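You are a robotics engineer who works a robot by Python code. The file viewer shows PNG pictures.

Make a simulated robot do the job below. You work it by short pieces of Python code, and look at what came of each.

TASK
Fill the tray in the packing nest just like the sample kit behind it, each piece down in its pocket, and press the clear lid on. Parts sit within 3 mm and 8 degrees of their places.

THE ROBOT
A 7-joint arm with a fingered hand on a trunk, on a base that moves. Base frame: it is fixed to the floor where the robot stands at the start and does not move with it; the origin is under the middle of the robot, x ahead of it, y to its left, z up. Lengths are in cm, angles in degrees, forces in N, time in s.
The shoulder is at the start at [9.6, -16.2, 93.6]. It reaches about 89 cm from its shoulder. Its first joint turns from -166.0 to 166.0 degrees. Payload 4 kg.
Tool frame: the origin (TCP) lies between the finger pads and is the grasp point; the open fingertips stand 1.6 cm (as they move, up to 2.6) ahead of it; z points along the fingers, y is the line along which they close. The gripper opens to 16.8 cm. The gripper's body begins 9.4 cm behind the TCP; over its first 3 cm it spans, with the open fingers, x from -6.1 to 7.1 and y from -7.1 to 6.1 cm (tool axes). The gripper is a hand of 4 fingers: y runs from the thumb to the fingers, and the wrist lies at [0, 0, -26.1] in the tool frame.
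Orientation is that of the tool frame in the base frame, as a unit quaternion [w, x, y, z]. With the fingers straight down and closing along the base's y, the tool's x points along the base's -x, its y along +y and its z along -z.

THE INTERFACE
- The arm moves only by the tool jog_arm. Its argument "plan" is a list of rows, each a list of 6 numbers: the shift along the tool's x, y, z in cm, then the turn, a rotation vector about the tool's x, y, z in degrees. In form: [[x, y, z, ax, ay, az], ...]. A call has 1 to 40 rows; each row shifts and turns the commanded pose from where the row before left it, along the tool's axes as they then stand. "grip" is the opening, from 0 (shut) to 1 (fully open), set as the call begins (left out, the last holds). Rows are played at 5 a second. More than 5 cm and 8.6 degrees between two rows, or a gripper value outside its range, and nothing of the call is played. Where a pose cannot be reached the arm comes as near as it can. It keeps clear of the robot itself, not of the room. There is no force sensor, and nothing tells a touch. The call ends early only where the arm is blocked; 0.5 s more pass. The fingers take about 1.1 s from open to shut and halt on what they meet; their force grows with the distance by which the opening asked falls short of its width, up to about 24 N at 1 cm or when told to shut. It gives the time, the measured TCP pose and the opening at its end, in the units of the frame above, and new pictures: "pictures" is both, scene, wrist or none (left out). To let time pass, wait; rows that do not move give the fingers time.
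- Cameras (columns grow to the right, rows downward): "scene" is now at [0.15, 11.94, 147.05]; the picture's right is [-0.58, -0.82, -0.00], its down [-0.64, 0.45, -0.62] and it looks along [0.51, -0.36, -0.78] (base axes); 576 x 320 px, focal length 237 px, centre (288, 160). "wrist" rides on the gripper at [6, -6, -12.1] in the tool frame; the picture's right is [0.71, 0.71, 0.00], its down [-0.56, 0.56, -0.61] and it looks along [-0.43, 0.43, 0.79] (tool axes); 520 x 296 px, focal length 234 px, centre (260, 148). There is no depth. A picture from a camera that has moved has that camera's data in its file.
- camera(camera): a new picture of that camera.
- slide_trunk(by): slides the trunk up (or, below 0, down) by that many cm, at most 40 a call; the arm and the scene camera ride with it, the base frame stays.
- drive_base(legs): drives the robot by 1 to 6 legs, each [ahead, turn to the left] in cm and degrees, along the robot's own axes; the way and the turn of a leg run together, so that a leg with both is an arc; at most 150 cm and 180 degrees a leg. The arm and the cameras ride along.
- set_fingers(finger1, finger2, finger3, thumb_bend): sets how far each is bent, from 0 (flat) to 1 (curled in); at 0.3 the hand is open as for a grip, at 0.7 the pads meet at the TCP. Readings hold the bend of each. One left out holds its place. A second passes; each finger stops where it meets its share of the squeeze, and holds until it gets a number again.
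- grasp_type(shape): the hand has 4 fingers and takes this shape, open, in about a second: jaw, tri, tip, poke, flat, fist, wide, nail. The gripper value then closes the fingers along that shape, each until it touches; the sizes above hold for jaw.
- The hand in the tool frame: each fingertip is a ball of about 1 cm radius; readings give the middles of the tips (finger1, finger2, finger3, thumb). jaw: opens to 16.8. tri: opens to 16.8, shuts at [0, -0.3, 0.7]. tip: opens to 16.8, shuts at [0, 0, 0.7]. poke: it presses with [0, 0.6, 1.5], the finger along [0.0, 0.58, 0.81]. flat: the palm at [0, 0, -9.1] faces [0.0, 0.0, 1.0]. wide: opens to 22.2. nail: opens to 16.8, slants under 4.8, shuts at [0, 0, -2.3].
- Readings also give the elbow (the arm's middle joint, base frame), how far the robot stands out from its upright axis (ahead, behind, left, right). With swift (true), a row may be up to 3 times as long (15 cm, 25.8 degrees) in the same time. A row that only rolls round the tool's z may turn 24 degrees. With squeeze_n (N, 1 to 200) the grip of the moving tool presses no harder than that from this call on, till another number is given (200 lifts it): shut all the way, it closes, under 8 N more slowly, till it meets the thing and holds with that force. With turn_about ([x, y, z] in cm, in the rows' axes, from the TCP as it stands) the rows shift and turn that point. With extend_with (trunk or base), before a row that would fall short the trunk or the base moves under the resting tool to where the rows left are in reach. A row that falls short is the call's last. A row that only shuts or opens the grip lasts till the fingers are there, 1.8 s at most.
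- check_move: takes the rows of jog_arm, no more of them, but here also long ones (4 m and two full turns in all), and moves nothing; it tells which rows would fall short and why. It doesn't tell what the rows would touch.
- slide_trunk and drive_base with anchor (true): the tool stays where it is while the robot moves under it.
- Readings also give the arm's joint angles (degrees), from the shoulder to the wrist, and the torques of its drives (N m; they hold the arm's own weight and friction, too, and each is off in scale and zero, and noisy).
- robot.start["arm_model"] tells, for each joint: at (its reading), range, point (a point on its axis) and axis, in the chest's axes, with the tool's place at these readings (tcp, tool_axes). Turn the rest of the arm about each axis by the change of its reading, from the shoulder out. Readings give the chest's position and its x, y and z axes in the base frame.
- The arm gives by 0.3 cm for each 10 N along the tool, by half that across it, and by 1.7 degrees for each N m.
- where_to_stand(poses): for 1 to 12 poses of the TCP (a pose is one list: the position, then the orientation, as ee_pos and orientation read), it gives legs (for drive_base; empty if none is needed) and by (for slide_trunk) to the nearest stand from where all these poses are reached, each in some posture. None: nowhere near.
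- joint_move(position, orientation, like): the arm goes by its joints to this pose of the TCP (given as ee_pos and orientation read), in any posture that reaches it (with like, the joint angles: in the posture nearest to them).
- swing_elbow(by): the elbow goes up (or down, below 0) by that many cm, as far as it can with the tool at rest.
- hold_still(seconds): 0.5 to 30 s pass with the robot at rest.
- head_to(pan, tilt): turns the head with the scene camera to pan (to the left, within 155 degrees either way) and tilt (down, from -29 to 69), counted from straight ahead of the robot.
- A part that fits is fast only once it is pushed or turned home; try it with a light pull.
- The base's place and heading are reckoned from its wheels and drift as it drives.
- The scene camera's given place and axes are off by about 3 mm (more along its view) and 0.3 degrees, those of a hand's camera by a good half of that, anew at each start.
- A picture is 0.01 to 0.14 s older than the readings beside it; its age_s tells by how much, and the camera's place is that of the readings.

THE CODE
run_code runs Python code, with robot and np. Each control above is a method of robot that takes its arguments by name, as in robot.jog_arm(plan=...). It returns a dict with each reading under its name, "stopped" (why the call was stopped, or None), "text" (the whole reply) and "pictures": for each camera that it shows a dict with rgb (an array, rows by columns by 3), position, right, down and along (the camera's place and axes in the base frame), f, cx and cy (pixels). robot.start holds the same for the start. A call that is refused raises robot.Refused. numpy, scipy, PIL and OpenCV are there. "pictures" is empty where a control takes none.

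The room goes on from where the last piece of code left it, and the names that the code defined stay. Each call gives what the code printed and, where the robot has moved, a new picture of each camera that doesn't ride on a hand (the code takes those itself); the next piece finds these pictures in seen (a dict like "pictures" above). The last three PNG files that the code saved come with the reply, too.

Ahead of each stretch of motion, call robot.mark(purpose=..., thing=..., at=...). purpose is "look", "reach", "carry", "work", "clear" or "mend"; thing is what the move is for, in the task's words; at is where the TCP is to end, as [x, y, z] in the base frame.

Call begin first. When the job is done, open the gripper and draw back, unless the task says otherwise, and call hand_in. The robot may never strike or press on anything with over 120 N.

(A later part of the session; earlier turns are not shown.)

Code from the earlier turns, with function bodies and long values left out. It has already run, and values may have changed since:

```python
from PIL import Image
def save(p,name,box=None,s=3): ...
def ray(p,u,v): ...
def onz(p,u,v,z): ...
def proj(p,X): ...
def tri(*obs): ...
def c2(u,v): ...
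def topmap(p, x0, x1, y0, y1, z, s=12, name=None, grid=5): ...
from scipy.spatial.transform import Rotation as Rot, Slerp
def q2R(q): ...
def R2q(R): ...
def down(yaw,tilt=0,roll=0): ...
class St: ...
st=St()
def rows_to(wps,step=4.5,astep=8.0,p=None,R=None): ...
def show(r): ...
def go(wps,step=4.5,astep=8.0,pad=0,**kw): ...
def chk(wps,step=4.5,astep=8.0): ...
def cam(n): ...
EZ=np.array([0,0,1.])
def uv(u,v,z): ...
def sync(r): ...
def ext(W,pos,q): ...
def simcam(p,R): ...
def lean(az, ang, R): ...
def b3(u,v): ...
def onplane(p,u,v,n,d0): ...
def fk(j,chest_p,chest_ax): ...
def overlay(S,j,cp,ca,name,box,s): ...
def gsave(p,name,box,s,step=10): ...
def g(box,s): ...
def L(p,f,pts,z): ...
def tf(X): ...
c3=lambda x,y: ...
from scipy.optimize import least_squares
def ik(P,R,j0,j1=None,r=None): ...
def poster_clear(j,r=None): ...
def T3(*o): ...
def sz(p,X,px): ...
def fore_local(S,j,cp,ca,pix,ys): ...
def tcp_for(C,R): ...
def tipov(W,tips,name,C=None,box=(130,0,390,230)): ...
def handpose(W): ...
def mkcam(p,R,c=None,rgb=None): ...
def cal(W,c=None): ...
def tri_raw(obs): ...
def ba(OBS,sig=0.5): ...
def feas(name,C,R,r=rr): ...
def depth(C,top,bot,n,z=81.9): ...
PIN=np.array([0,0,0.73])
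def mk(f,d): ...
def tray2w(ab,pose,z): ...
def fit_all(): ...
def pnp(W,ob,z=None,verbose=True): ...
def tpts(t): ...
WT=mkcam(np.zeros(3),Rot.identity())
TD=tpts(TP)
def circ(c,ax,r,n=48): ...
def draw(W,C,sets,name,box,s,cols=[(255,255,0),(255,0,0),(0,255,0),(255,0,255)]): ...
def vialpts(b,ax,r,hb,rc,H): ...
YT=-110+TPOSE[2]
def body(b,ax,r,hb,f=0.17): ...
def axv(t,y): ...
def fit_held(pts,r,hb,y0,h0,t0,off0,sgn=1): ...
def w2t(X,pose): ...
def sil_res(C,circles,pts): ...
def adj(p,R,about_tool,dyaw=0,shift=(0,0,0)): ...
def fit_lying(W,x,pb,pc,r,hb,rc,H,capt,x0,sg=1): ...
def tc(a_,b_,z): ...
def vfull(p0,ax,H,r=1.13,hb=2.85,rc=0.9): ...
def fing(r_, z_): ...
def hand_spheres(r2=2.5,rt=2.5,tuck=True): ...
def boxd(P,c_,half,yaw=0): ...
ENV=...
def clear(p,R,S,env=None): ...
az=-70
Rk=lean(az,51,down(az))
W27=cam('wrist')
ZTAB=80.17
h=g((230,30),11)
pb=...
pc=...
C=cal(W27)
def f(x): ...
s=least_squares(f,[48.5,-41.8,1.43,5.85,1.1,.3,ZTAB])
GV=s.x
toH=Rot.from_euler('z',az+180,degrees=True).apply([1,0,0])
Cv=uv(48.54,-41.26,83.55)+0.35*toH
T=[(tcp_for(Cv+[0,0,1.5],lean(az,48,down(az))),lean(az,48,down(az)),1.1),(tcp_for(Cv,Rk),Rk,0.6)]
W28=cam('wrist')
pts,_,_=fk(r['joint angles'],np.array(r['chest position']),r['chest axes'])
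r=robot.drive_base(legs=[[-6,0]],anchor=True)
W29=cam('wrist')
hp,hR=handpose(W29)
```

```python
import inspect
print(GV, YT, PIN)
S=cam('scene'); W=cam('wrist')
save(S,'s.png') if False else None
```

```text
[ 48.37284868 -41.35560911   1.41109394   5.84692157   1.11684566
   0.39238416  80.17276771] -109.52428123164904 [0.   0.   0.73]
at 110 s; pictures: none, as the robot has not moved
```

```python
Image.fromarray(S['rgb']).resize((1152,640),Image.BICUBIC).save('s.png')
Image.fromarray(W['rgb']).resize((1040,592),Image.BICUBIC).save('w.png')
print(ENV)
print(st.p, tf(st.p), st.R.as_quat())
print(st.last['text'])
print(TD)
```

```text
{'table': (array([ 70.4448152 , -18.72266037,  77.2       ]), [28.6, 58, 3], 0.5), 'nest': (array([ 45.22720511, -37.42565856,  80.7       ]), [6.7, 9.6, 0.9], 0.5), 'tray': (array([ 45.22720511, -37.42565856,  81.        ]), [5.6, 8.45, 0.85], 0.5), 'carton': (array([ 42.29930923, -57.74996484,  84.        ]), [3.6, 5.3, 3.8], 11.5), 'wall': (array([ 25.71097812, -75.54988818, 100.        ]), [100, 10, 100], 0.5)}
[ 30.83524032 -55.33911519  88.3266439 ] [ 47.9  -41.46  88.33] [ 0.53495854  0.7639408  -0.20498411  0.29697699]
clock: 109.7
ee_pos: [30.83, -55.36, 88.37]
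orientation: [0.297, 0.535, 0.764, -0.205]
finger_gap: 3.87
shape: fingers
bend: [0.73, 0.57, 0.73, 0.57]
fingertips: [[2.12, -0.01, -2.66], [0.05, 3.65, 0.74], [-2.11, -0.05, -2.63], [0.03, -3.72, 0.7]]
joint angles: [126.0, -113.6, 27.6, 132.7, 30.9, -9.8, -43.8]
joint torques: [-0.29, 0.03, -14.19, -3.59, 1.12, -0.64, -0.05]
elbow: [14.46, -30.74, 132.54]
trunk travel left (down, up): [-59.1, -0.1]
robot x, y, heading: [5.64, -12.38, -8.3]
stands out: [37.5, 25.5, 26.7, 42.4]
chest position: [5.78, -12.42, 110.72]
chest axes: [[0.9888, -0.1495, 0.0008], [0.1495, 0.9888, 0.0001], [-0.0008, 0.0, 1.0]]
head pan, tilt: [-15.0, 55.9]
{'trRN': (np.float64(-5.586321825822992), np.float64(-8.445676795733366)), 'trRF': (np.float64(5.586321825822992), np.float64(-8.445676795733366)), 'trLN': (np.float64(-5.586321825822992), np.float64(8.445676795733366)), 'trLF': (np.float64(5.586321825822992), np.float64(8.445676795733366)), 'lfRN': (np.float64(-4.501480711036039), np.float64(-3.545193391009504)), 'lfRF': (np.float64(-3.6576154275016437), np.float64(-3.545193391009504)), 'lfLN': (np.float64(-4.501480711036039), np.float64(3.6286122655515487)), 'lfLF': (np.float64(-3.6576154275016437), np.float64(3.6286122655515487)), 'bbN': (np.float64(-1.7812888209521622), np.float64(-7.393871919690658)), 'bbF': (np.float64(0.5731398333399019), np.float64(-7.393871919690658)), 'bsN': (np.float64(-1.7812888209521622), np.float64(-3.9620900381065964)), 'bsF': (np.float64(0.5731398333399019), np.float64(-3.9620900381065964)), 'bnN': (np.float64(-1.5463637627175895), np.float64(-2.5983423444641285)), 'bnF': (np.float64(0.33821477510532916), np.float64(-2.5983423444641285)), 'adRN': (np.float64(-2.1901987383840216), np.float64(-1.9935633158498336)), 'adRF': (np.float64(0.5695479772546636), np.float64(-1.9935633158498336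)), 'adLN': (np.float64(-2.1901987383840216), np.float64(0.7559626227210284)), 'adLF': (np.float64(0.5695479772546636), np.float64(0.7559626227210284)), 'gnN': (np.float64(-1.5165031594165266), np.float64(1.344139724297365)), 'gnF': (np.float64(0.8900640525824641), np.float64(1.344139724297365)), 'gsN': (np.float64(-1.8089042321751143), np.float64(3.0634053368509204)), 'gsF': (np.float64(1.1824651253410519), np.float64(3.0634053368509204)), 'gbN': (np.float64(-1.8089042321751143), np.float64(7.47231439362425)), 'gbF': (np.float64(1.1824651253410519), np.float64(7.47231439362425)), 'syRN': (np.float64(2.475195350714007), np.float64(-5.71946420554078)), 'syRF': (np.float64(4.274595847533455), np.float64(-5.71946420554078)), 'syLN': (np.float64(2.475195350714007), np.float64(4.538471348242005)), 'syLF': (np.float64(4.274595847533455), np.float64(4.538471348242005)), 'flRN': (np.float64(1.8043290036416595), np.float64(-3.821439820576291)), 'flRF': (np.float64(4.945462194605803), np.float64(-3.821439820576291)), 'flLN': (np.float64(1.8043290036416595), np.float64(-3.3240105906648574)), 'flLF': (np.float64(4.945462194605803), np.float64(-3.3240105906648574)), 'tipN': (np.float64(2.8845691160855473), np.float64(5.8322478249580705)), 'tipF': (np.float64(3.8652220821619148), np.float64(5.8322478249580705))}
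at 110 s; pictures: s.png, w.png
```

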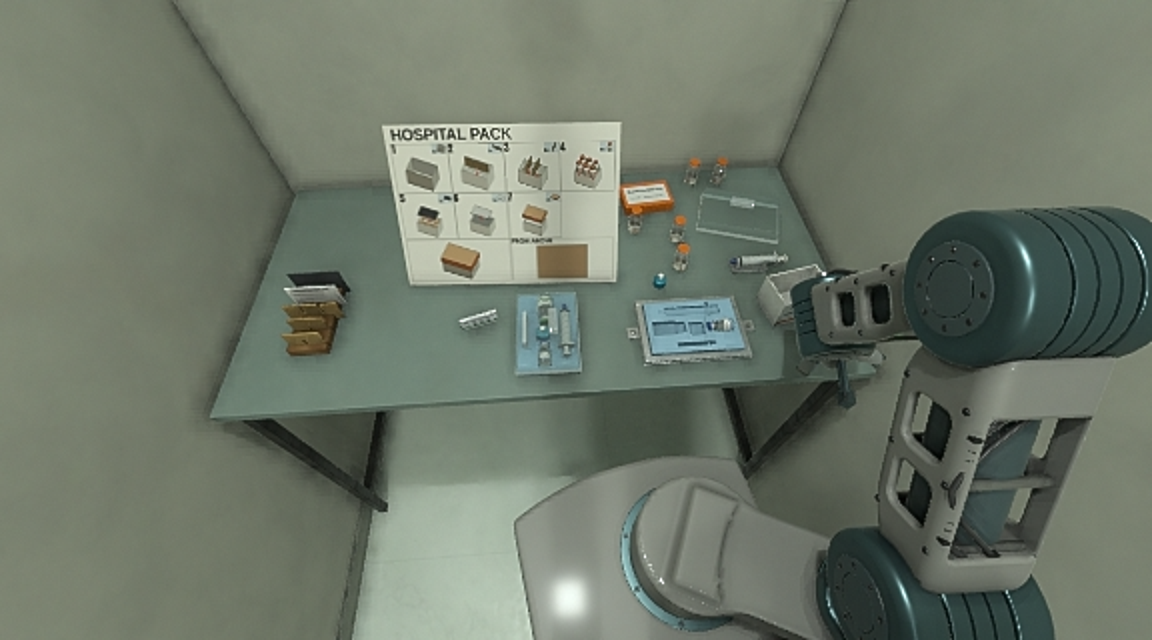

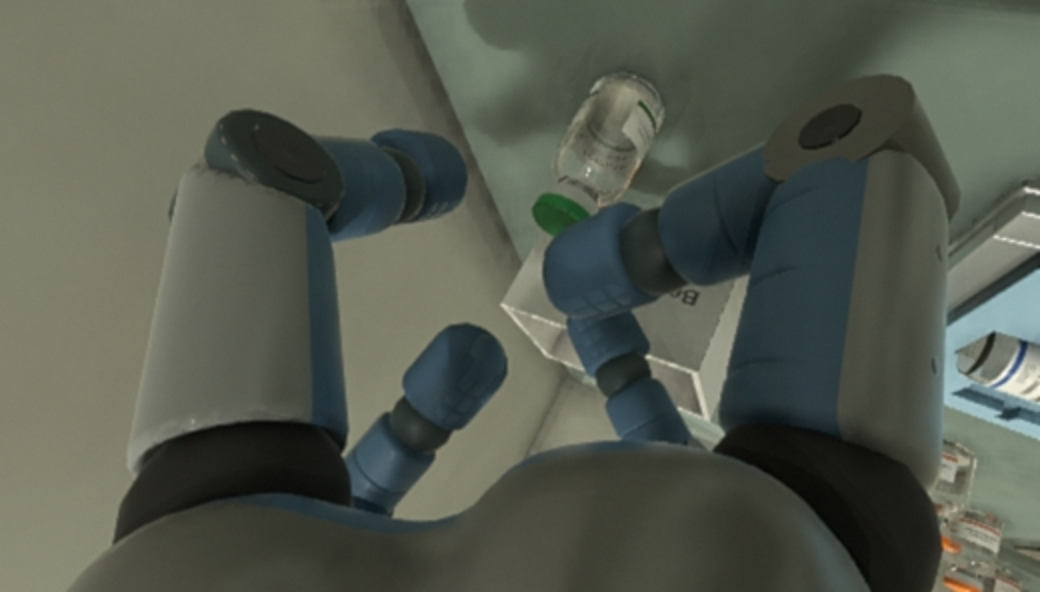

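```python
def gpose(az,th,h=3.3,off=0.35):
    R=lean(az,th,down(az)); d=np.array([np.cos(np.radians(az)),np.sin(np.radians(az)),0])
    C=uv(GV[0],GV[1],ZTAB+h)-off*d
    return tcp_for(C,R),R
Sp=hand_spheres(3.7,3.7)
for az,th in [(-70,51),(-70,55),(-65,55),(-60,55),(-60,58),(-55,60),(-50,62),(-40,65)]:
    p,R=gpose(az,th)
    print(az,th,clear(p,R,Sp), 'knuckle', tf(p+R.apply([7.75,0,-4.55])).round(1),'wrist',tf(p+R.apply([0,0,-26.1])).round(1))
    chk([(p+[0,0,1.5],R),(p,R)])
```

```text
-70 51 {'table': 0.6, 'nest': 5.4, 'tray': 6.0, 'carton': 2.7, 'wall': 7.6} knuckle [ 42.4 -34.2  80.8] wrist [ 34.8 -25.1 100.4]
3 every row is in reach
fingertips at the last pose, as now bent (base frame): [[29.9, -51.4, 83.9], [34.7, -53.8, 83.5], [30.8, -53.9, 87.2], [27.8, -56.3, 83.5]]
-70 55 {'table': 0.2, 'nest': 5.1, 'tray': 5.7, 'carton': 2.8, 'wall': 7.6} knuckle [ 42.5 -34.4  80.2] wrist [ 34.  -24.2  98.9]
3 every row is in reach
fingertips at the last pose, as now bent (base frame): [[29.9, -51.4, 83.6], [34.7, -53.8, 83.5], [30.7, -53.6, 87.1], [27.8, -56.3, 83.5]]
-65 55 {'table': 0.6, 'nest': 4.9, 'tray': 5.6, 'carton': 3.3, 'wall': 7.3} knuckle [ 41.9 -34.9  80.2] wrist [ 32.6 -25.6  98.9]
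3 every row is in reach
fingertips at the last pose, as now bent (base frame): [[29.6, -51.5, 83.6], [34.6, -53.5, 83.5], [30.6, -53.7, 87.1], [27.8, -56.6, 83.5]]
-60 55 {'table': 0.9, 'nest': 4.8, 'tray': 5.5, 'carton': 3.7, 'wall': 7.1} knuckle [ 41.4 -35.5  80.2] wrist [ 31.3 -27.   98.9]
4 every row is in reach
fingertips at the last pose, as now bent (base frame): [[29.2, -51.7, 83.6], [34.4, -53.2, 83.5], [30.4, -53.8, 87.1], [28.0, -56.9, 83.5]]
-60 58 {'table': 0.6, 'nest': 4.6, 'tray': 5.2, 'carton': 3.7, 'wall': 7.1} knuckle [ 41.5 -35.6  79.7] wrist [ 30.7 -26.5  97.7]
4 every row is in reach
fingertips at the last pose, as now bent (base frame): [[29.2, -51.7, 83.4], [34.4, -53.2, 83.5], [30.3, -53.6, 87.0], [28.0, -56.9, 83.5]]
-55 60 {'table': 0.6, 'nest': 4.4, 'tray': 5.2, 'carton': 4.0, 'wall': 6.6} knuckle [ 41.2 -36.3  79.4] wrist [ 29.  -27.8  96.9]
4 every row is in reach
fingertips at the last pose, as now bent (base frame): [[28.9, -51.9, 83.3], [34.2, -53.0, 83.5], [30.1, -53.6, 86.9], [28.1, -57.2, 83.5]]
-50 62 {'table': 0.7, 'nest': 4.3, 'tray': 5.2, 'carton': 4.3, 'wall': 5.9} knuckle [ 40.9 -37.   79.1] wrist [ 27.6 -29.3  96.1]
5 would fall short: row 5 (row 5: the arm would meet the robot's body; short by 1.6 cm and 0.0 degrees; another posture of the arm reaches the last pose; with extend_with the robot looks for a place from which the rows are in reach)
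fingertips at the last pose, as now bent (base frame): [[28.6, -52.1, 83.2], [34.0, -52.7, 83.5], [29.9, -53.6, 86.9], [28.3, -57.5, 83.5]]
-40 65 {'table': 0.7, 'nest': 4.7, 'tray': 5.8, 'carton': 4.8, 'wall': 4.7} knuckle [ 40.5 -38.5  78.7] wrist [ 25.2 -32.9  94.8]
6 every row is in reach
fingertips at the last pose, as now bent (base frame): [[28.1, -52.6, 83.0], [33.4, -52.3, 83.5], [29.5, -53.8, 86.8], [28.7, -58.0, 83.5]]
at 110 s; pictures: scene
```

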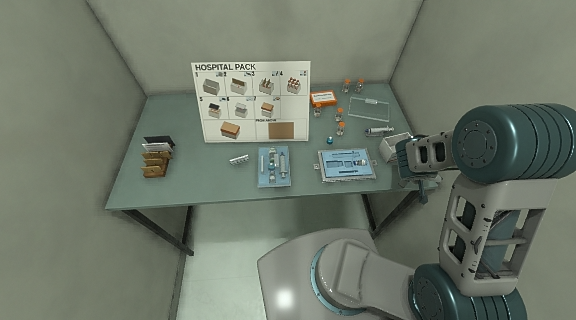

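```python
pG,RG=gpose(-60,58)
dG=np.array([np.cos(np.radians(-60)),np.sin(np.radians(-60)),0])
wps=[(pG+[0,0,1.4]-0.3*dG,RG,2.0),(pG,RG,0.8)]
rows,_,_=rows_to(wps,astep=6)
# clearance of hand spheres to the vial along the path
def vdist(P):
    q=P-uv(GV[0],GV[1],ZTAB); rr=np.hypot(q[:,0],q[:,1]); z=q[:,2]
    d1=np.hypot(np.maximum(rr-1.42,0),np.maximum(z-3.9,0)); d2=np.hypot(np.maximum(rr-1.12,0),np.maximum(z-5.85,0)); return np.minimum(d1,d2)
p,R=st.p.copy(),st.R
for r_ in rows:
    p=p+R.apply(r_[:3]); R=R*Rot.from_rotvec(r_[3:],degrees=True)
    print(round((vdist(p+R.apply(Sp[:,:3]))-Sp[:,3]).min(),2),clear(p,R,Sp))
c=chk(wps,astep=6)
if 'every row' in c['text']:
    robot.mark(purpose='reach',thing='green-capped vial',at=[float(x) for x in pG])
    r=go(wps,astep=6,pictures='wrist'); W30=r['pictures']['wrist']
    p0=uv(GV[0],GV[1],ZTAB)
    draw(W30,cal(W30),[vfull(p0,EZ,5.85,1.42,3.65,1.12)],'w.png',(140,0,420,240),4)
```

```text
1.31 {'table': 4.3, 'nest': 8.2, 'tray': 9.4, 'carton': 3.1, 'wall': 7.0}
1.19 {'table': 3.3, 'nest': 7.9, 'tray': 8.3, 'carton': 3.3, 'wall': 7.1}
1.3 {'table': 2.4, 'nest': 6.8, 'tray': 7.2, 'carton': 3.6, 'wall': 7.2}
1.3 {'table': 1.7, 'nest': 5.7, 'tray': 6.1, 'carton': 3.9, 'wall': 7.3}
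0.9 {'table': 1.1, 'nest': 5.1, 'tray': 5.7, 'carton': 3.8, 'wall': 7.2}
0.25 {'table': 0.6, 'nest': 4.6, 'tray': 5.2, 'carton': 3.7, 'wall': 7.1}
6 every row is in reach
fingertips at the last pose, as now bent (base frame): [[29.2, -51.7, 83.4], [34.4, -53.2, 83.5], [30.3, -53.6, 87.0], [28.0, -56.9, 83.5]]
t 112.4 pos [30.84, -54.54, 83.7] dpos [ 0.01  0.03 -0.16] drot [-0.1  0.1 -0.2] gap 3.87 stopped None
  joints [133.3, -127.4, 52.9, 134.4, 53.4, -40.9, -20.3] tq [0.19, -0.09, -15.39, -1.3, 1.69, -0.41, 0.0] tips [[2.12, -0.01, -2.66], [0.05, 3.65, 0.74], [-2.11, -0.05, -2.63], [0.03, -3.72, 0.7]] bend [0.73, 0.57, 0.73, 0.57]
at 112 s; pictures: scene, w.png
```

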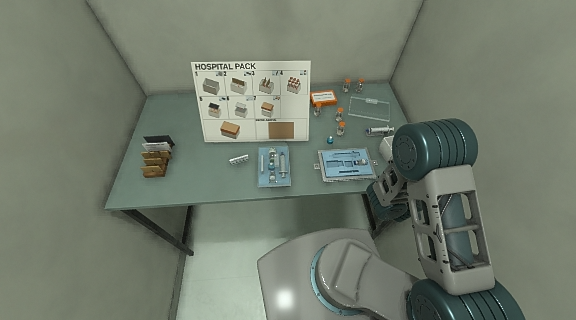

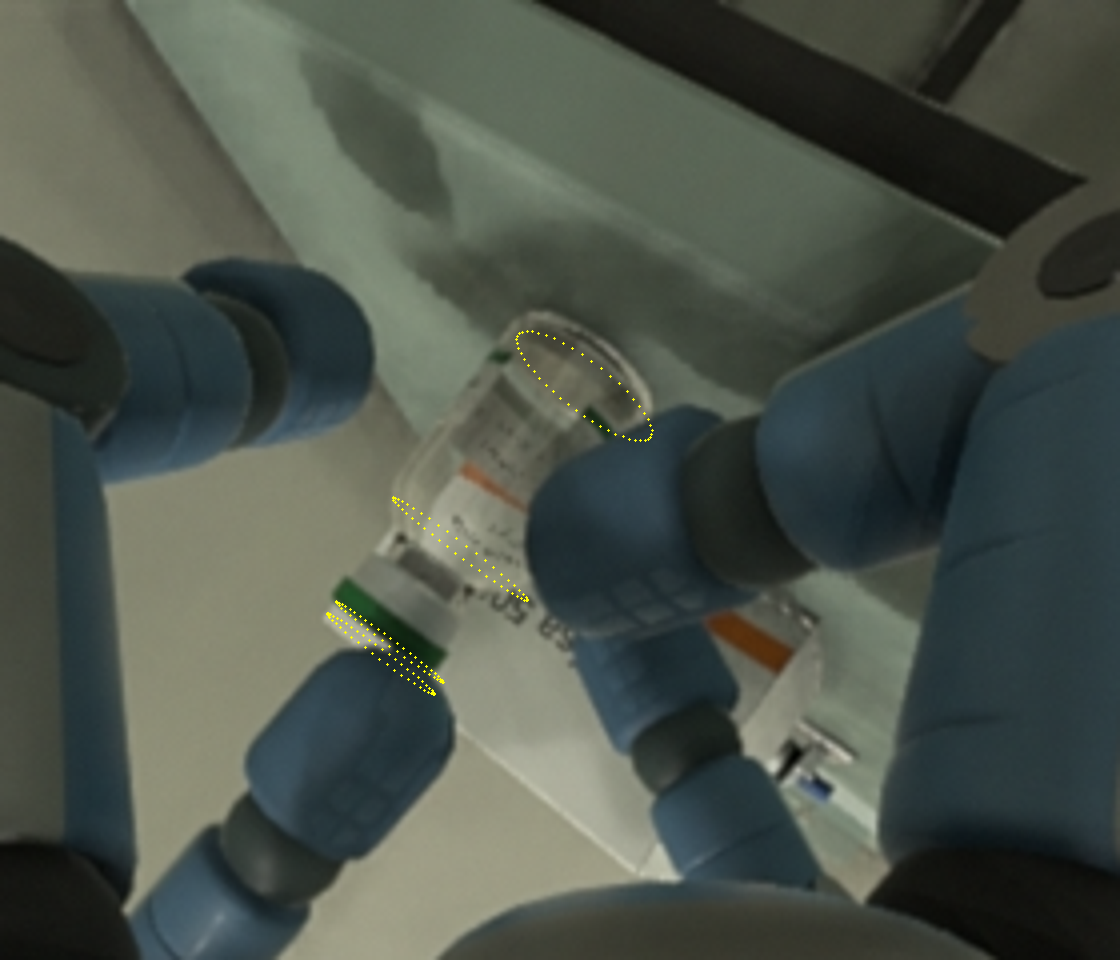

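```python
print(W30.get('age_s'))
W31=cam('wrist'); print(handpose(W31)[0],handpose(W30)[0])
draw(W31,cal(W31),[vfull(p0,EZ,5.85,1.42,3.65,1.12)],'w.png',(200,60,340,200),7)
gsave(W31,'g.png',(200,60,340,200),7)
```

```text
0.027
[ 30.6521681  -54.53037961  83.61657241] [ 30.6521681  -54.53037961  83.61657241]
at 112 s; pictures: w.png, g.png
```

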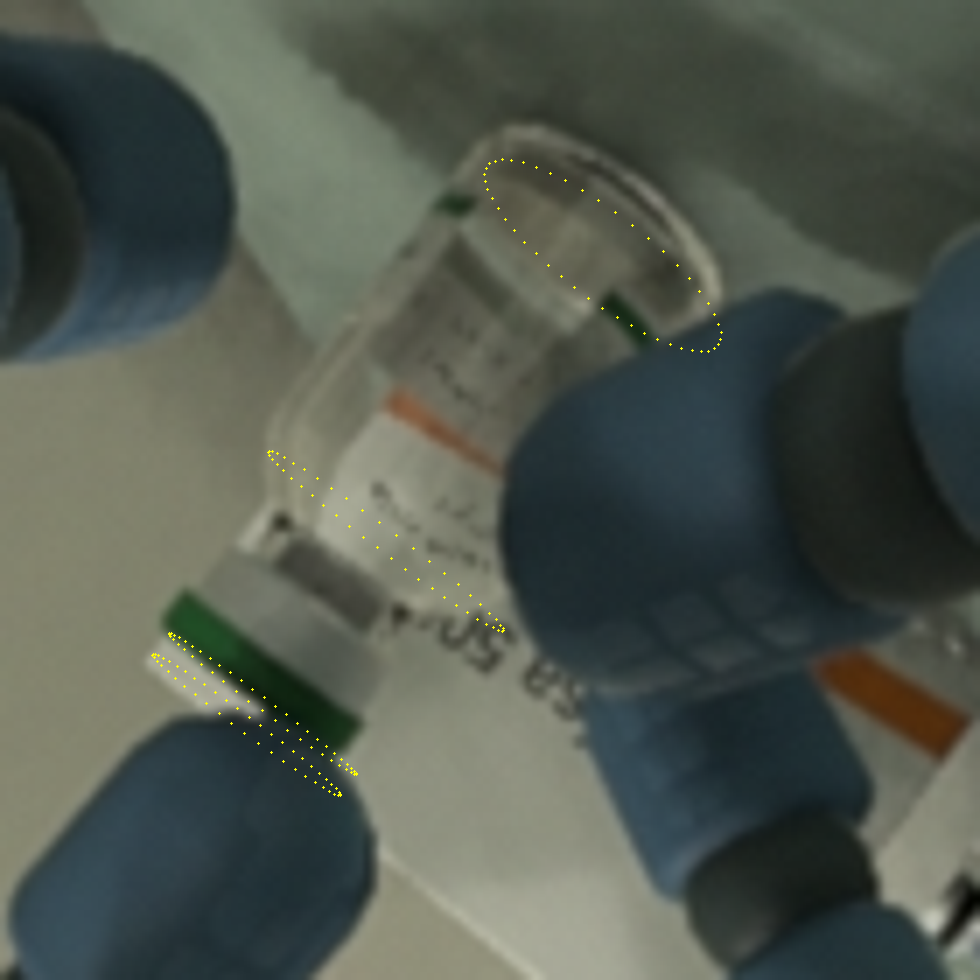

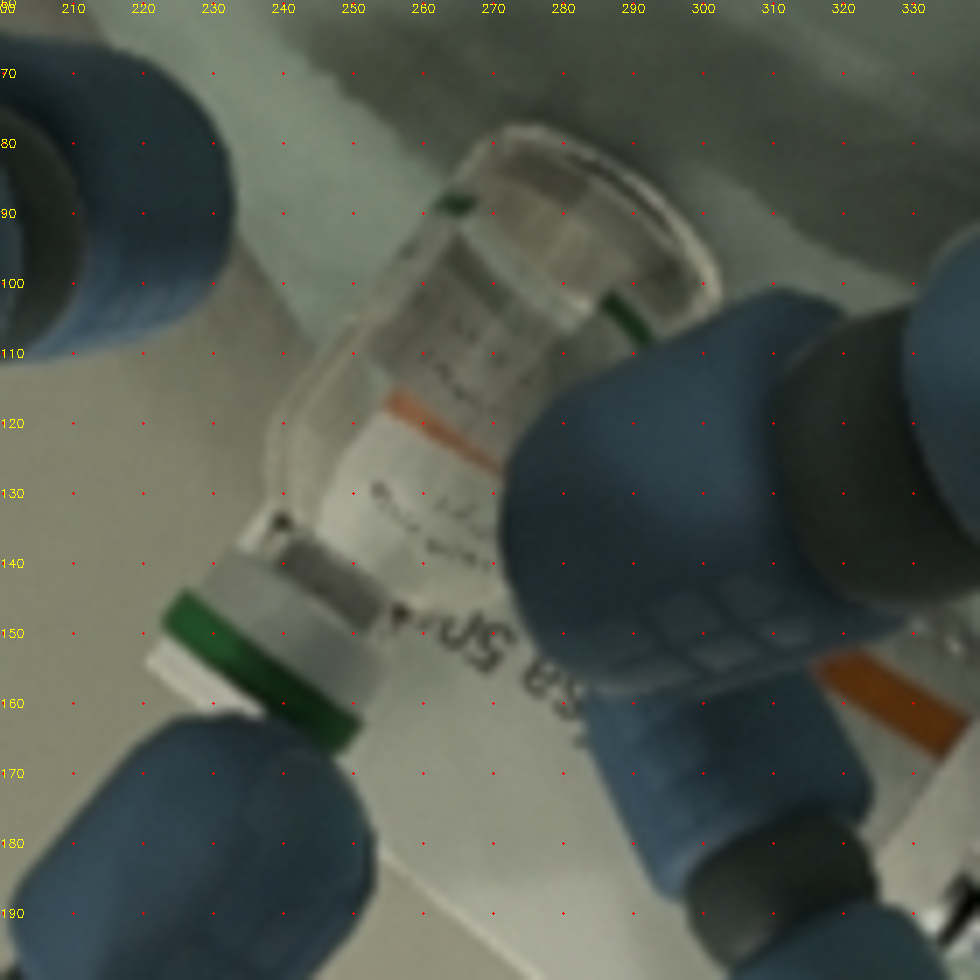

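```python
pb=[(242,113.3),(249,103.7),(261.3,88.5),(268,80.5),(275,77.2),(285,80.2),(295,87.8),(301,95.8),(302.6,101)]
pc=[(222.7,148.2),(226.2,143.7),(251.3,163.2),(247.5,167.5),(235,158.3)]
axT=RG.inv().apply(EZ)
def f(x):
    b=x[:3]
    return np.r_[sil_res(WT,body(b,axT,1.41,3.65),pb)/.4,sil_res(WT,[(b+x[3]*axT,axT,1.12),(b+(x[3]-.39)*axT,axT,1.12)],pc)/.4,(x[3]-5.85)/.05]
b0=RG.inv().apply(p0-pG)
s=least_squares(f,[*b0,5.85]); print(b0,s.x,(s.fun*.4).round(1),np.sqrt(np.diag(np.linalg.inv(s.jac.T@s.jac))).round(2))
dd=s.x[:3]-b0; print('offset tool',dd,'along axis',dd@axT,'along d',RG.apply(dd)@dG)
```

```text
[ 2.61308697e+00 -1.85884404e-15  2.77555041e+00] [ 2.5413351  -0.03760284  3.02880833  5.85859145] [ 0.3  0.5 -0.  -0.5 -0.5  0.1  0.2 -0.1  0.3 -0.4 -0.2 -0.3  0.3 -0.1
  0.1] [0.02 0.04 0.1  0.04]
offset tool [-0.07175187 -0.03760284  0.25325792] along axis -0.07335721021232548 along d 0.25279759706201654
at 112 s; pictures: none, as the robot has not moved
```

```python
r=robot.set_fingers(finger2=0.648,thumb_bend=0.648); show(r)
r=robot.jog_arm(plan=[[0]*6]*2,pictures='wrist'); show(r); W32=r['pictures']['wrist']
gsave(W32,'g.png',(200,60,340,200),7)
```

```text
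t 113.7 pos [30.84, -54.54, 83.71] dpos [ 0.01  0.03 -0.15] drot [-0.1  0.1 -0.2] gap 3.01 stopped None
  joints [133.3, -127.4, 52.9, 134.4, 53.4, -40.9, -20.3] tq [-0.17, 0.19, -15.54, -1.0, 1.6, -0.34, -0.04] tips [[2.12, -0.01, -2.66], [0.02, 2.99, 0.8], [-2.11, -0.05, -2.63], [-0.04, -2.4, 0.71]] bend [0.73, 0.6, 0.73, 0.64]
t 114.2 pos [30.85, -54.54, 83.71] dpos [ 0.02  0.03 -0.15] drot [-0.1  0.1 -0.2] gap 3.01 stopped None
  joints [133.3, -127.4, 52.9, 134.4, 53.4, -40.9, -20.3] tq [-0.23, 0.11, -15.59, -1.07, 1.63, -0.34, -0.04] tips [[2.12, -0.01, -2.66], [-0.03, 2.45, 0.75], [-2.11, -0.05, -2.63], [-0.04, -2.22, 0.74]] bend [0.73, 0.63, 0.73, 0.64]
at 114 s; pictures: scene, g.png
```

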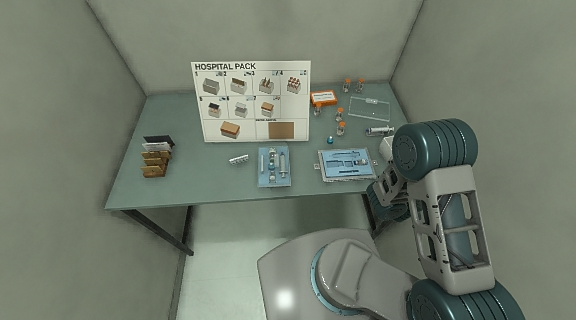

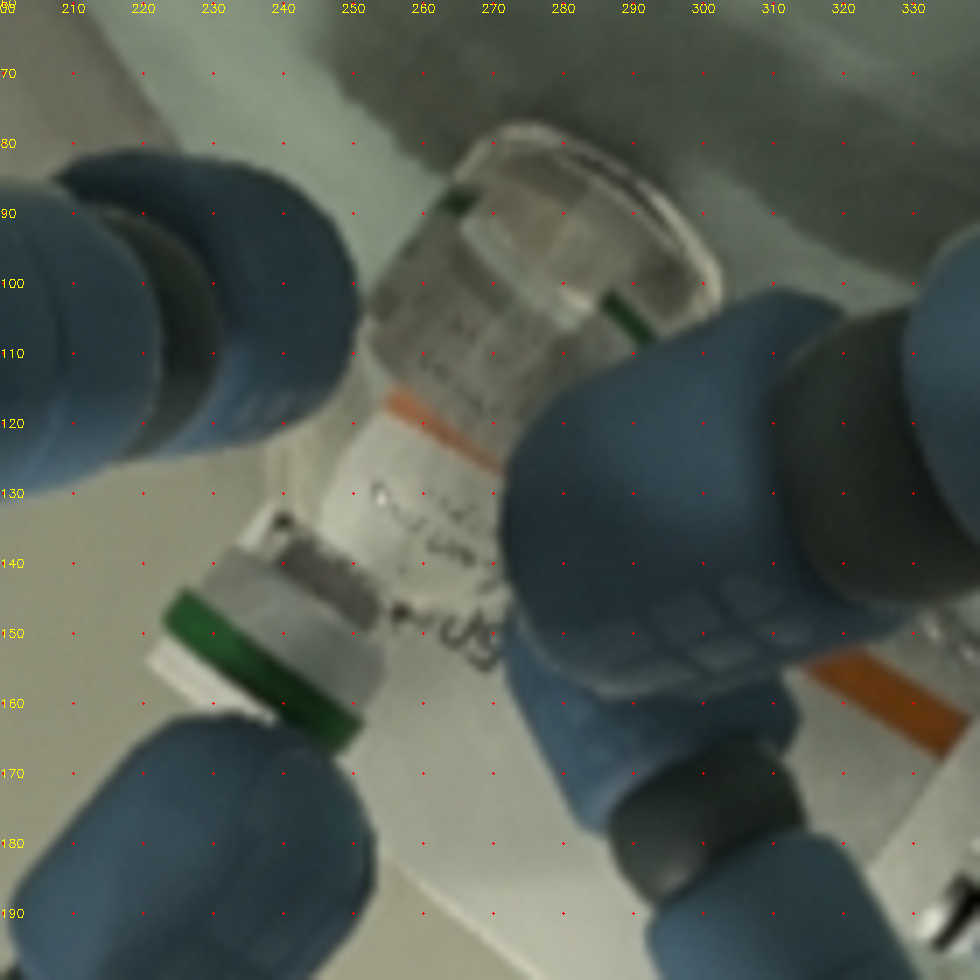

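```python
r=robot.jog_arm(plan=[[0]*6]*1,pictures='wrist'); show(r); W32=r['pictures']['wrist']
gsave(W32,'g.png',(200,60,340,200),7)
```

```text
t 114.5 pos [30.85, -54.54, 83.71] dpos [ 0.02  0.03 -0.15] drot [-0.1  0.1 -0.2] gap 3.01 stopped None
  joints [133.3, -127.4, 52.9, 134.4, 53.4, -40.9, -20.3] tq [-0.15, 0.28, -15.46, -0.85, 1.63, -0.31, -0.05] tips [[2.12, -0.01, -2.66], [0.01, 2.32, 0.69], [-2.11, -0.05, -2.63], [-0.04, -2.22, 0.74]] bend [0.73, 0.64, 0.73, 0.64]
at 115 s; pictures: scene, g.png
```

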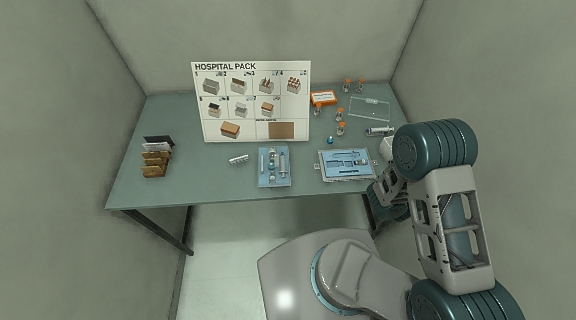

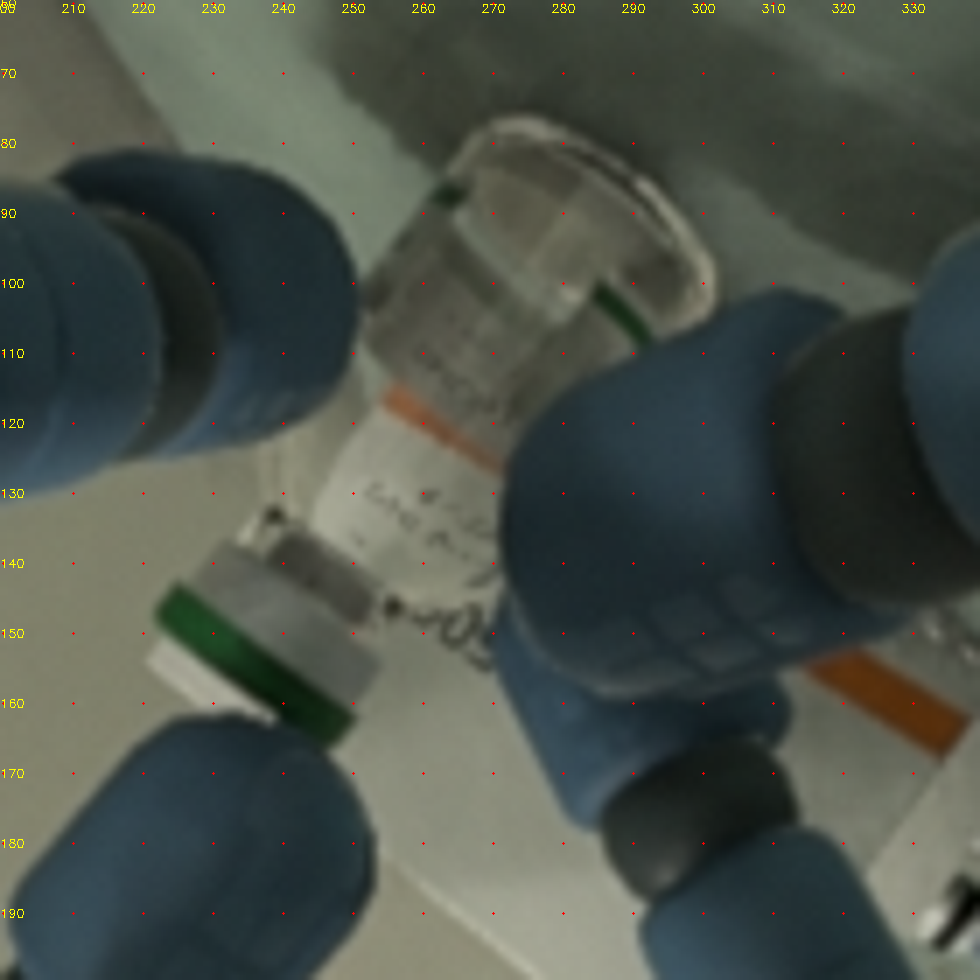

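```python
r=robot.set_fingers(finger2=0.652,thumb_bend=0.652); show(r)
W32=cam('wrist')
gsave(W32,'g.png',(200,60,340,200),7)
```

```text
t 115.6 pos [30.83, -54.54, 83.73] dpos [ 0.    0.03 -0.13] drot [-0.1  0.1 -0.2] gap 2.83 stopped None
  joints [133.3, -127.4, 52.9, 134.4, 53.4, -40.9, -20.3] tq [-0.24, 0.03, -15.39, -1.0, 1.49, -0.34, -0.05] tips [[2.12, -0.01, -2.66], [-0.01, 2.22, 0.83], [-2.11, -0.05, -2.63], [0.04, -1.88, 0.71]] bend [0.73, 0.64, 0.73, 0.66]
at 116 s; pictures: scene, g.png
```

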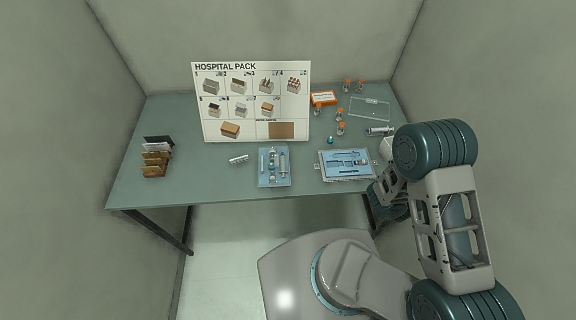

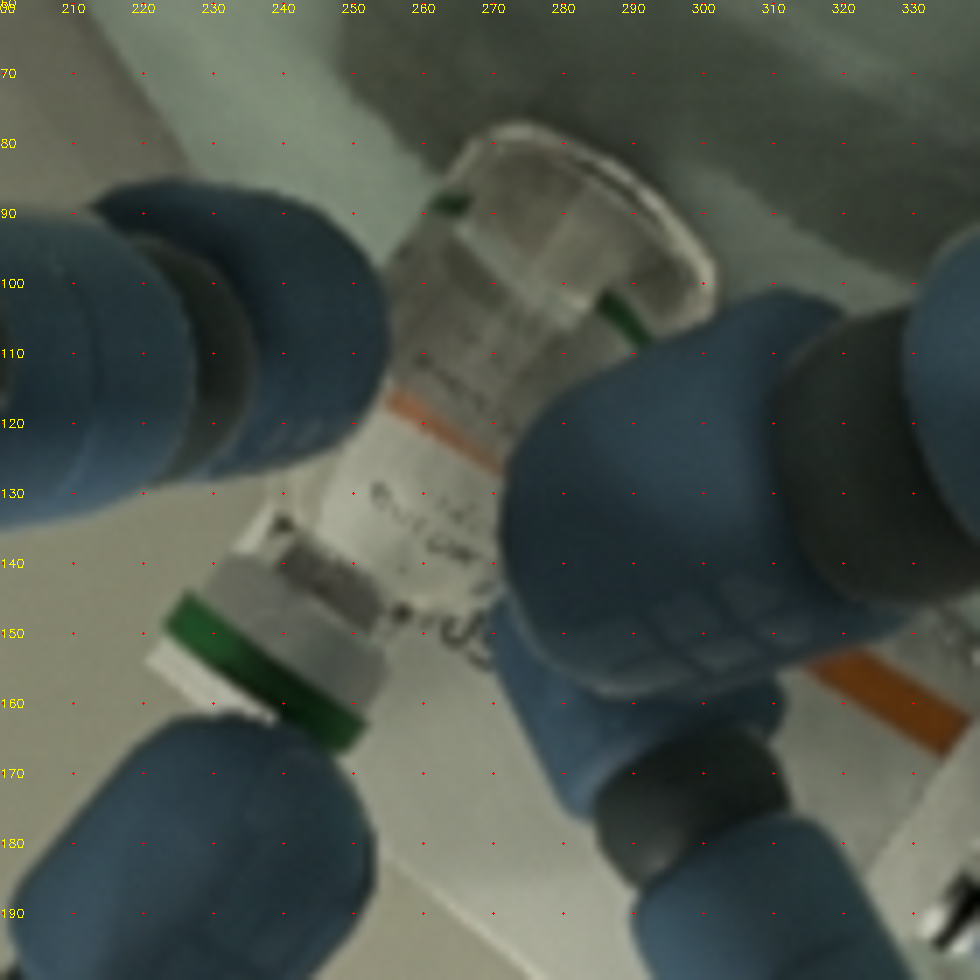

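```python
from scipy.spatial.transform import Slerp
RP=lean(YT+180,25,down(YT))
bV=np.array([2.54,0.06,3.05]); axV=axT.copy()   # vial foot & axis in tool frame
print('axis at place',tf(RP.apply(axV)),'foot rel pinch',tf(RP.apply(bV-PIN)))
ft=tf(RP.apply(bV-PIN))
# hover: pinch 3.2 above the top
Ch=tc(-0.31-ft[0],7.33-ft[1],3.2); ph=tcp_for(Ch,RP)
sl=Slerp([0,1],Rot.concatenate([RG,RP]))
wps=[(st.p+[0,0,2.0],RG,1.2),(tcp_for(uv(49,-38.5,88.5),sl(.15)),sl(.15),3),(tcp_for(uv(52.5,-27,90),sl(.6)),sl(.6),3),(ph+[0,0,1.5],RP,3),(ph,RP,1.5)]
Sh=hand_spheres(2.2,1.9); SV=np.array([[*(bV+t*axV),1.45] for t in (1.0,2,3,4,5)])
def pathclear(wps,S,astep=8.0,env=None):
    rows,_,_=rows_to(wps,astep=astep); p,R=st.p.copy(),st.R; out=[]
    for r_ in rows:
        p=p+R.apply(r_[:3]); R=R*Rot.from_rotvec(r_[3:],degrees=True); out.append(clear(p,R,S,env))
    return {k:[o[k] for o in out] for k in out[0]}
for k,v in pathclear(wps,np.vstack([Sh,SV])).items(): print(k,v)
c=chk(wps)
```

```text
axis at place [ 0.01 -0.99  0.12] foot rel pinch [ 0.03  3.28 -1.03]
table [0.4, 1.4, 2.9, 4.4, 4.6, 4.9, 5.2, 5.6, 6.0, 6.4, 5.8, 5.3, 4.9, 4.4, 4.0, 2.5]
nest [5.9, 6.6, 7.0, 6.9, 6.8, 5.4, 4.5, 4.2, 4.6, 5.0, 4.4, 3.9, 3.5, 3.0, 2.6, 1.1]
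tray [6.5, 7.2, 8.3, 8.0, 7.4, 6.1, 4.9, 4.2, 4.3, 4.7, 4.2, 3.7, 3.2, 2.8, 2.3, 0.8]
carton [4.6, 4.6, 3.8, 3.4, 2.7, 2.7, 3.0, 3.6, 4.7, 6.1, 6.3, 5.8, 6.1, 7.2, 9.0, 9.0]
wall [7.9, 7.9, 9.3, 10.8, 11.8, 12.8, 13.8, 14.8, 15.9, 17.1, 18.7, 20.3, 20.8, 20.4, 19.9, 19.9]
16 every row is in reach
fingertips at the last pose, as now bent (base frame): [[46.7, -33.1, 88.9], [48.6, -34.3, 84.9], [45.4, -36.7, 87.1], [44.8, -33.0, 85.0]]
at 116 s; pictures: scene
```

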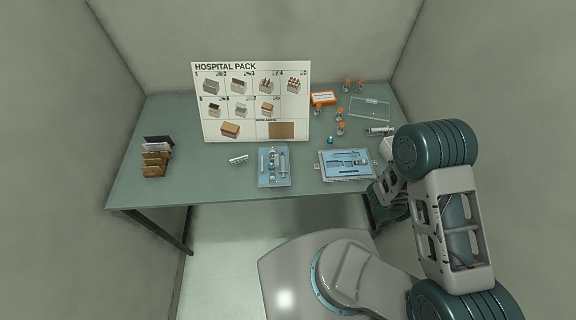

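```python
robot.mark(purpose='carry',thing='green-capped vial',at=[float(x) for x in tcp_for(tc(-0.34,4.05,1.3),RP)])
r=go(wps[:1],pictures='wrist'); W33=r['pictures']['wrist']
def greenc(W,box=(200,120,280,190)):
    im=W['rgb'][box[1]:box[3],box[0]:box[2]].astype(float); m=(im[...,1]>1.5*im[...,0])&(im[...,1]>1.35*im[...,2]); yy,xx=np.nonzero(m); return np.array([xx.mean()+box[0],yy.mean()+box[1]]),m.sum()
a_,b_=greenc(W32),greenc(W33); print(a_,b_)
if np.linalg.norm(a_[0]-b_[0])<3:
    r=go(wps[1:],pictures='wrist'); W34=r['pictures']['wrist']; print(greenc(W34))
    W34=cam('wrist')
    Image.fromarray(W34['rgb']).resize((1040,592),Image.BICUBIC).save('w.png')
    gsave(W34,'g.png',(180,30,360,210),6)
else: gsave(W33,'g.png',(200,60,340,200),7)
```

```text
t 116.5 pos [30.81, -54.57, 85.83] dpos [-0.02 -0.   -0.03] drot [ 0.   0.2 -0.2] gap 2.81 stopped None
  joints [131.2, -125.9, 47.2, 138.0, 52.2, -39.1, -22.0] tq [-0.56, 0.49, -15.3, -1.11, 1.64, -0.32, -0.05] tips [[2.12, -0.01, -2.66], [-0.04, 2.34, 0.77], [-2.11, -0.05, -2.63], [0.01, -1.83, 0.69]] bend [0.73, 0.63, 0.73, 0.66]
(array([237.24025974, 156.27922078]), np.int64(154)) (array([238.16025641, 156.87179487]), np.int64(156))
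t 119.6 pos [46.53, -34.1, 85.42] dpos [ 0.19 -0.23 -0.29] drot [-0.3 -0.1 -0.1] gap 2.78 stopped None
  joints [100.7, -81.1, 39.7, 102.1, -31.5, 37.6, 11.0] tq [0.52, -0.21, -18.48, -4.25, -0.85, -0.12, -0.02] tips [[2.12, -0.01, -2.66], [0.03, 2.14, 0.79], [-2.11, -0.05, -2.63], [0.01, -1.84, 0.56]] bend [0.73, 0.63, 0.73, 0.66]
(array([238.35099338, 157.07284768]), np.int64(151))
at 120 s; pictures: scene, w.png, g.png
```

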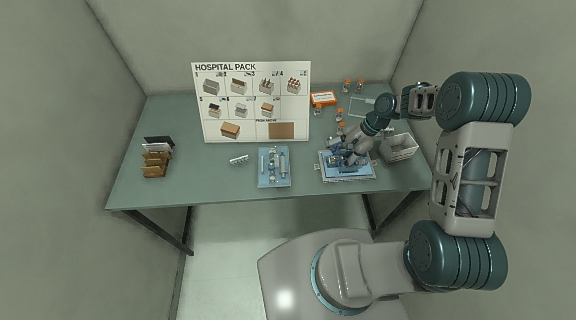

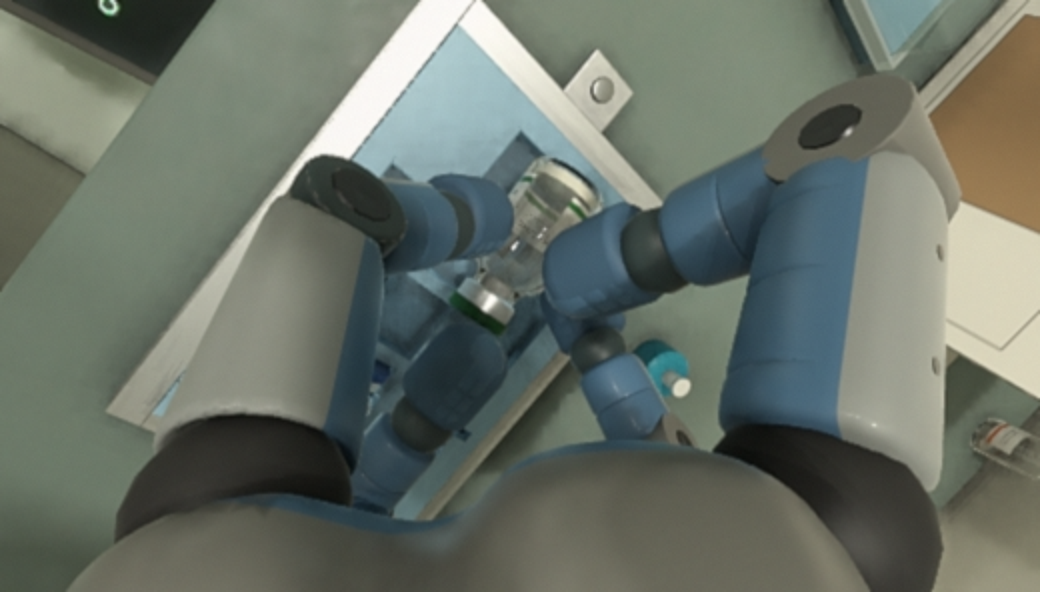

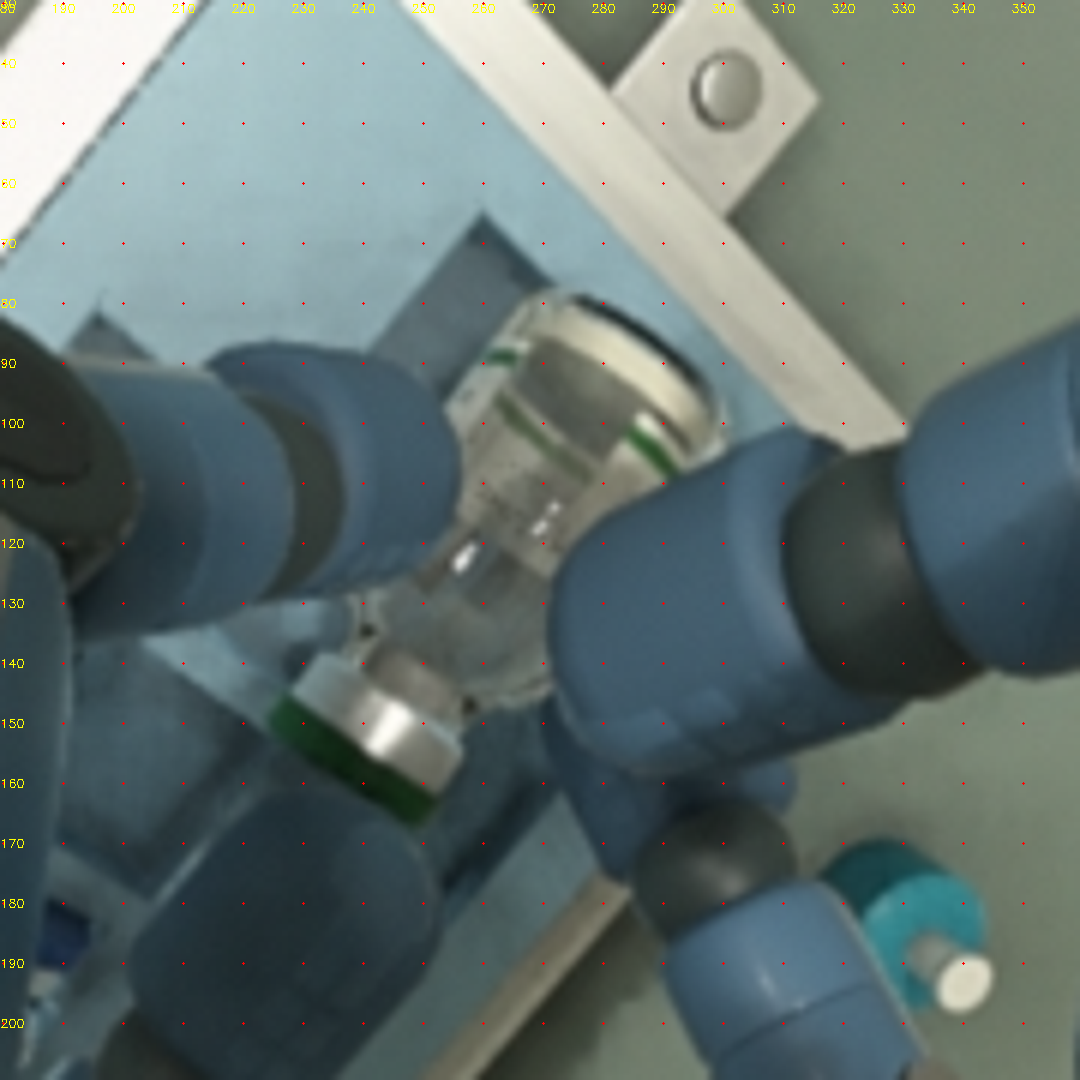

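```python
print(WT.keys() if isinstance(WT,dict) else WT)
gsave(W34,'g.png',(170,0,290,100),9)
gsave(W34,'g2.png',(50,150,290,270),5)
gsave(W34,'g3.png',(210,65,320,175),9)
```

```text
dict_keys(['position', 'right', 'down', 'along', 'f', 'cx', 'cy', 'rgb'])
at 120 s; pictures: g.png, g2.png, g3.png
```

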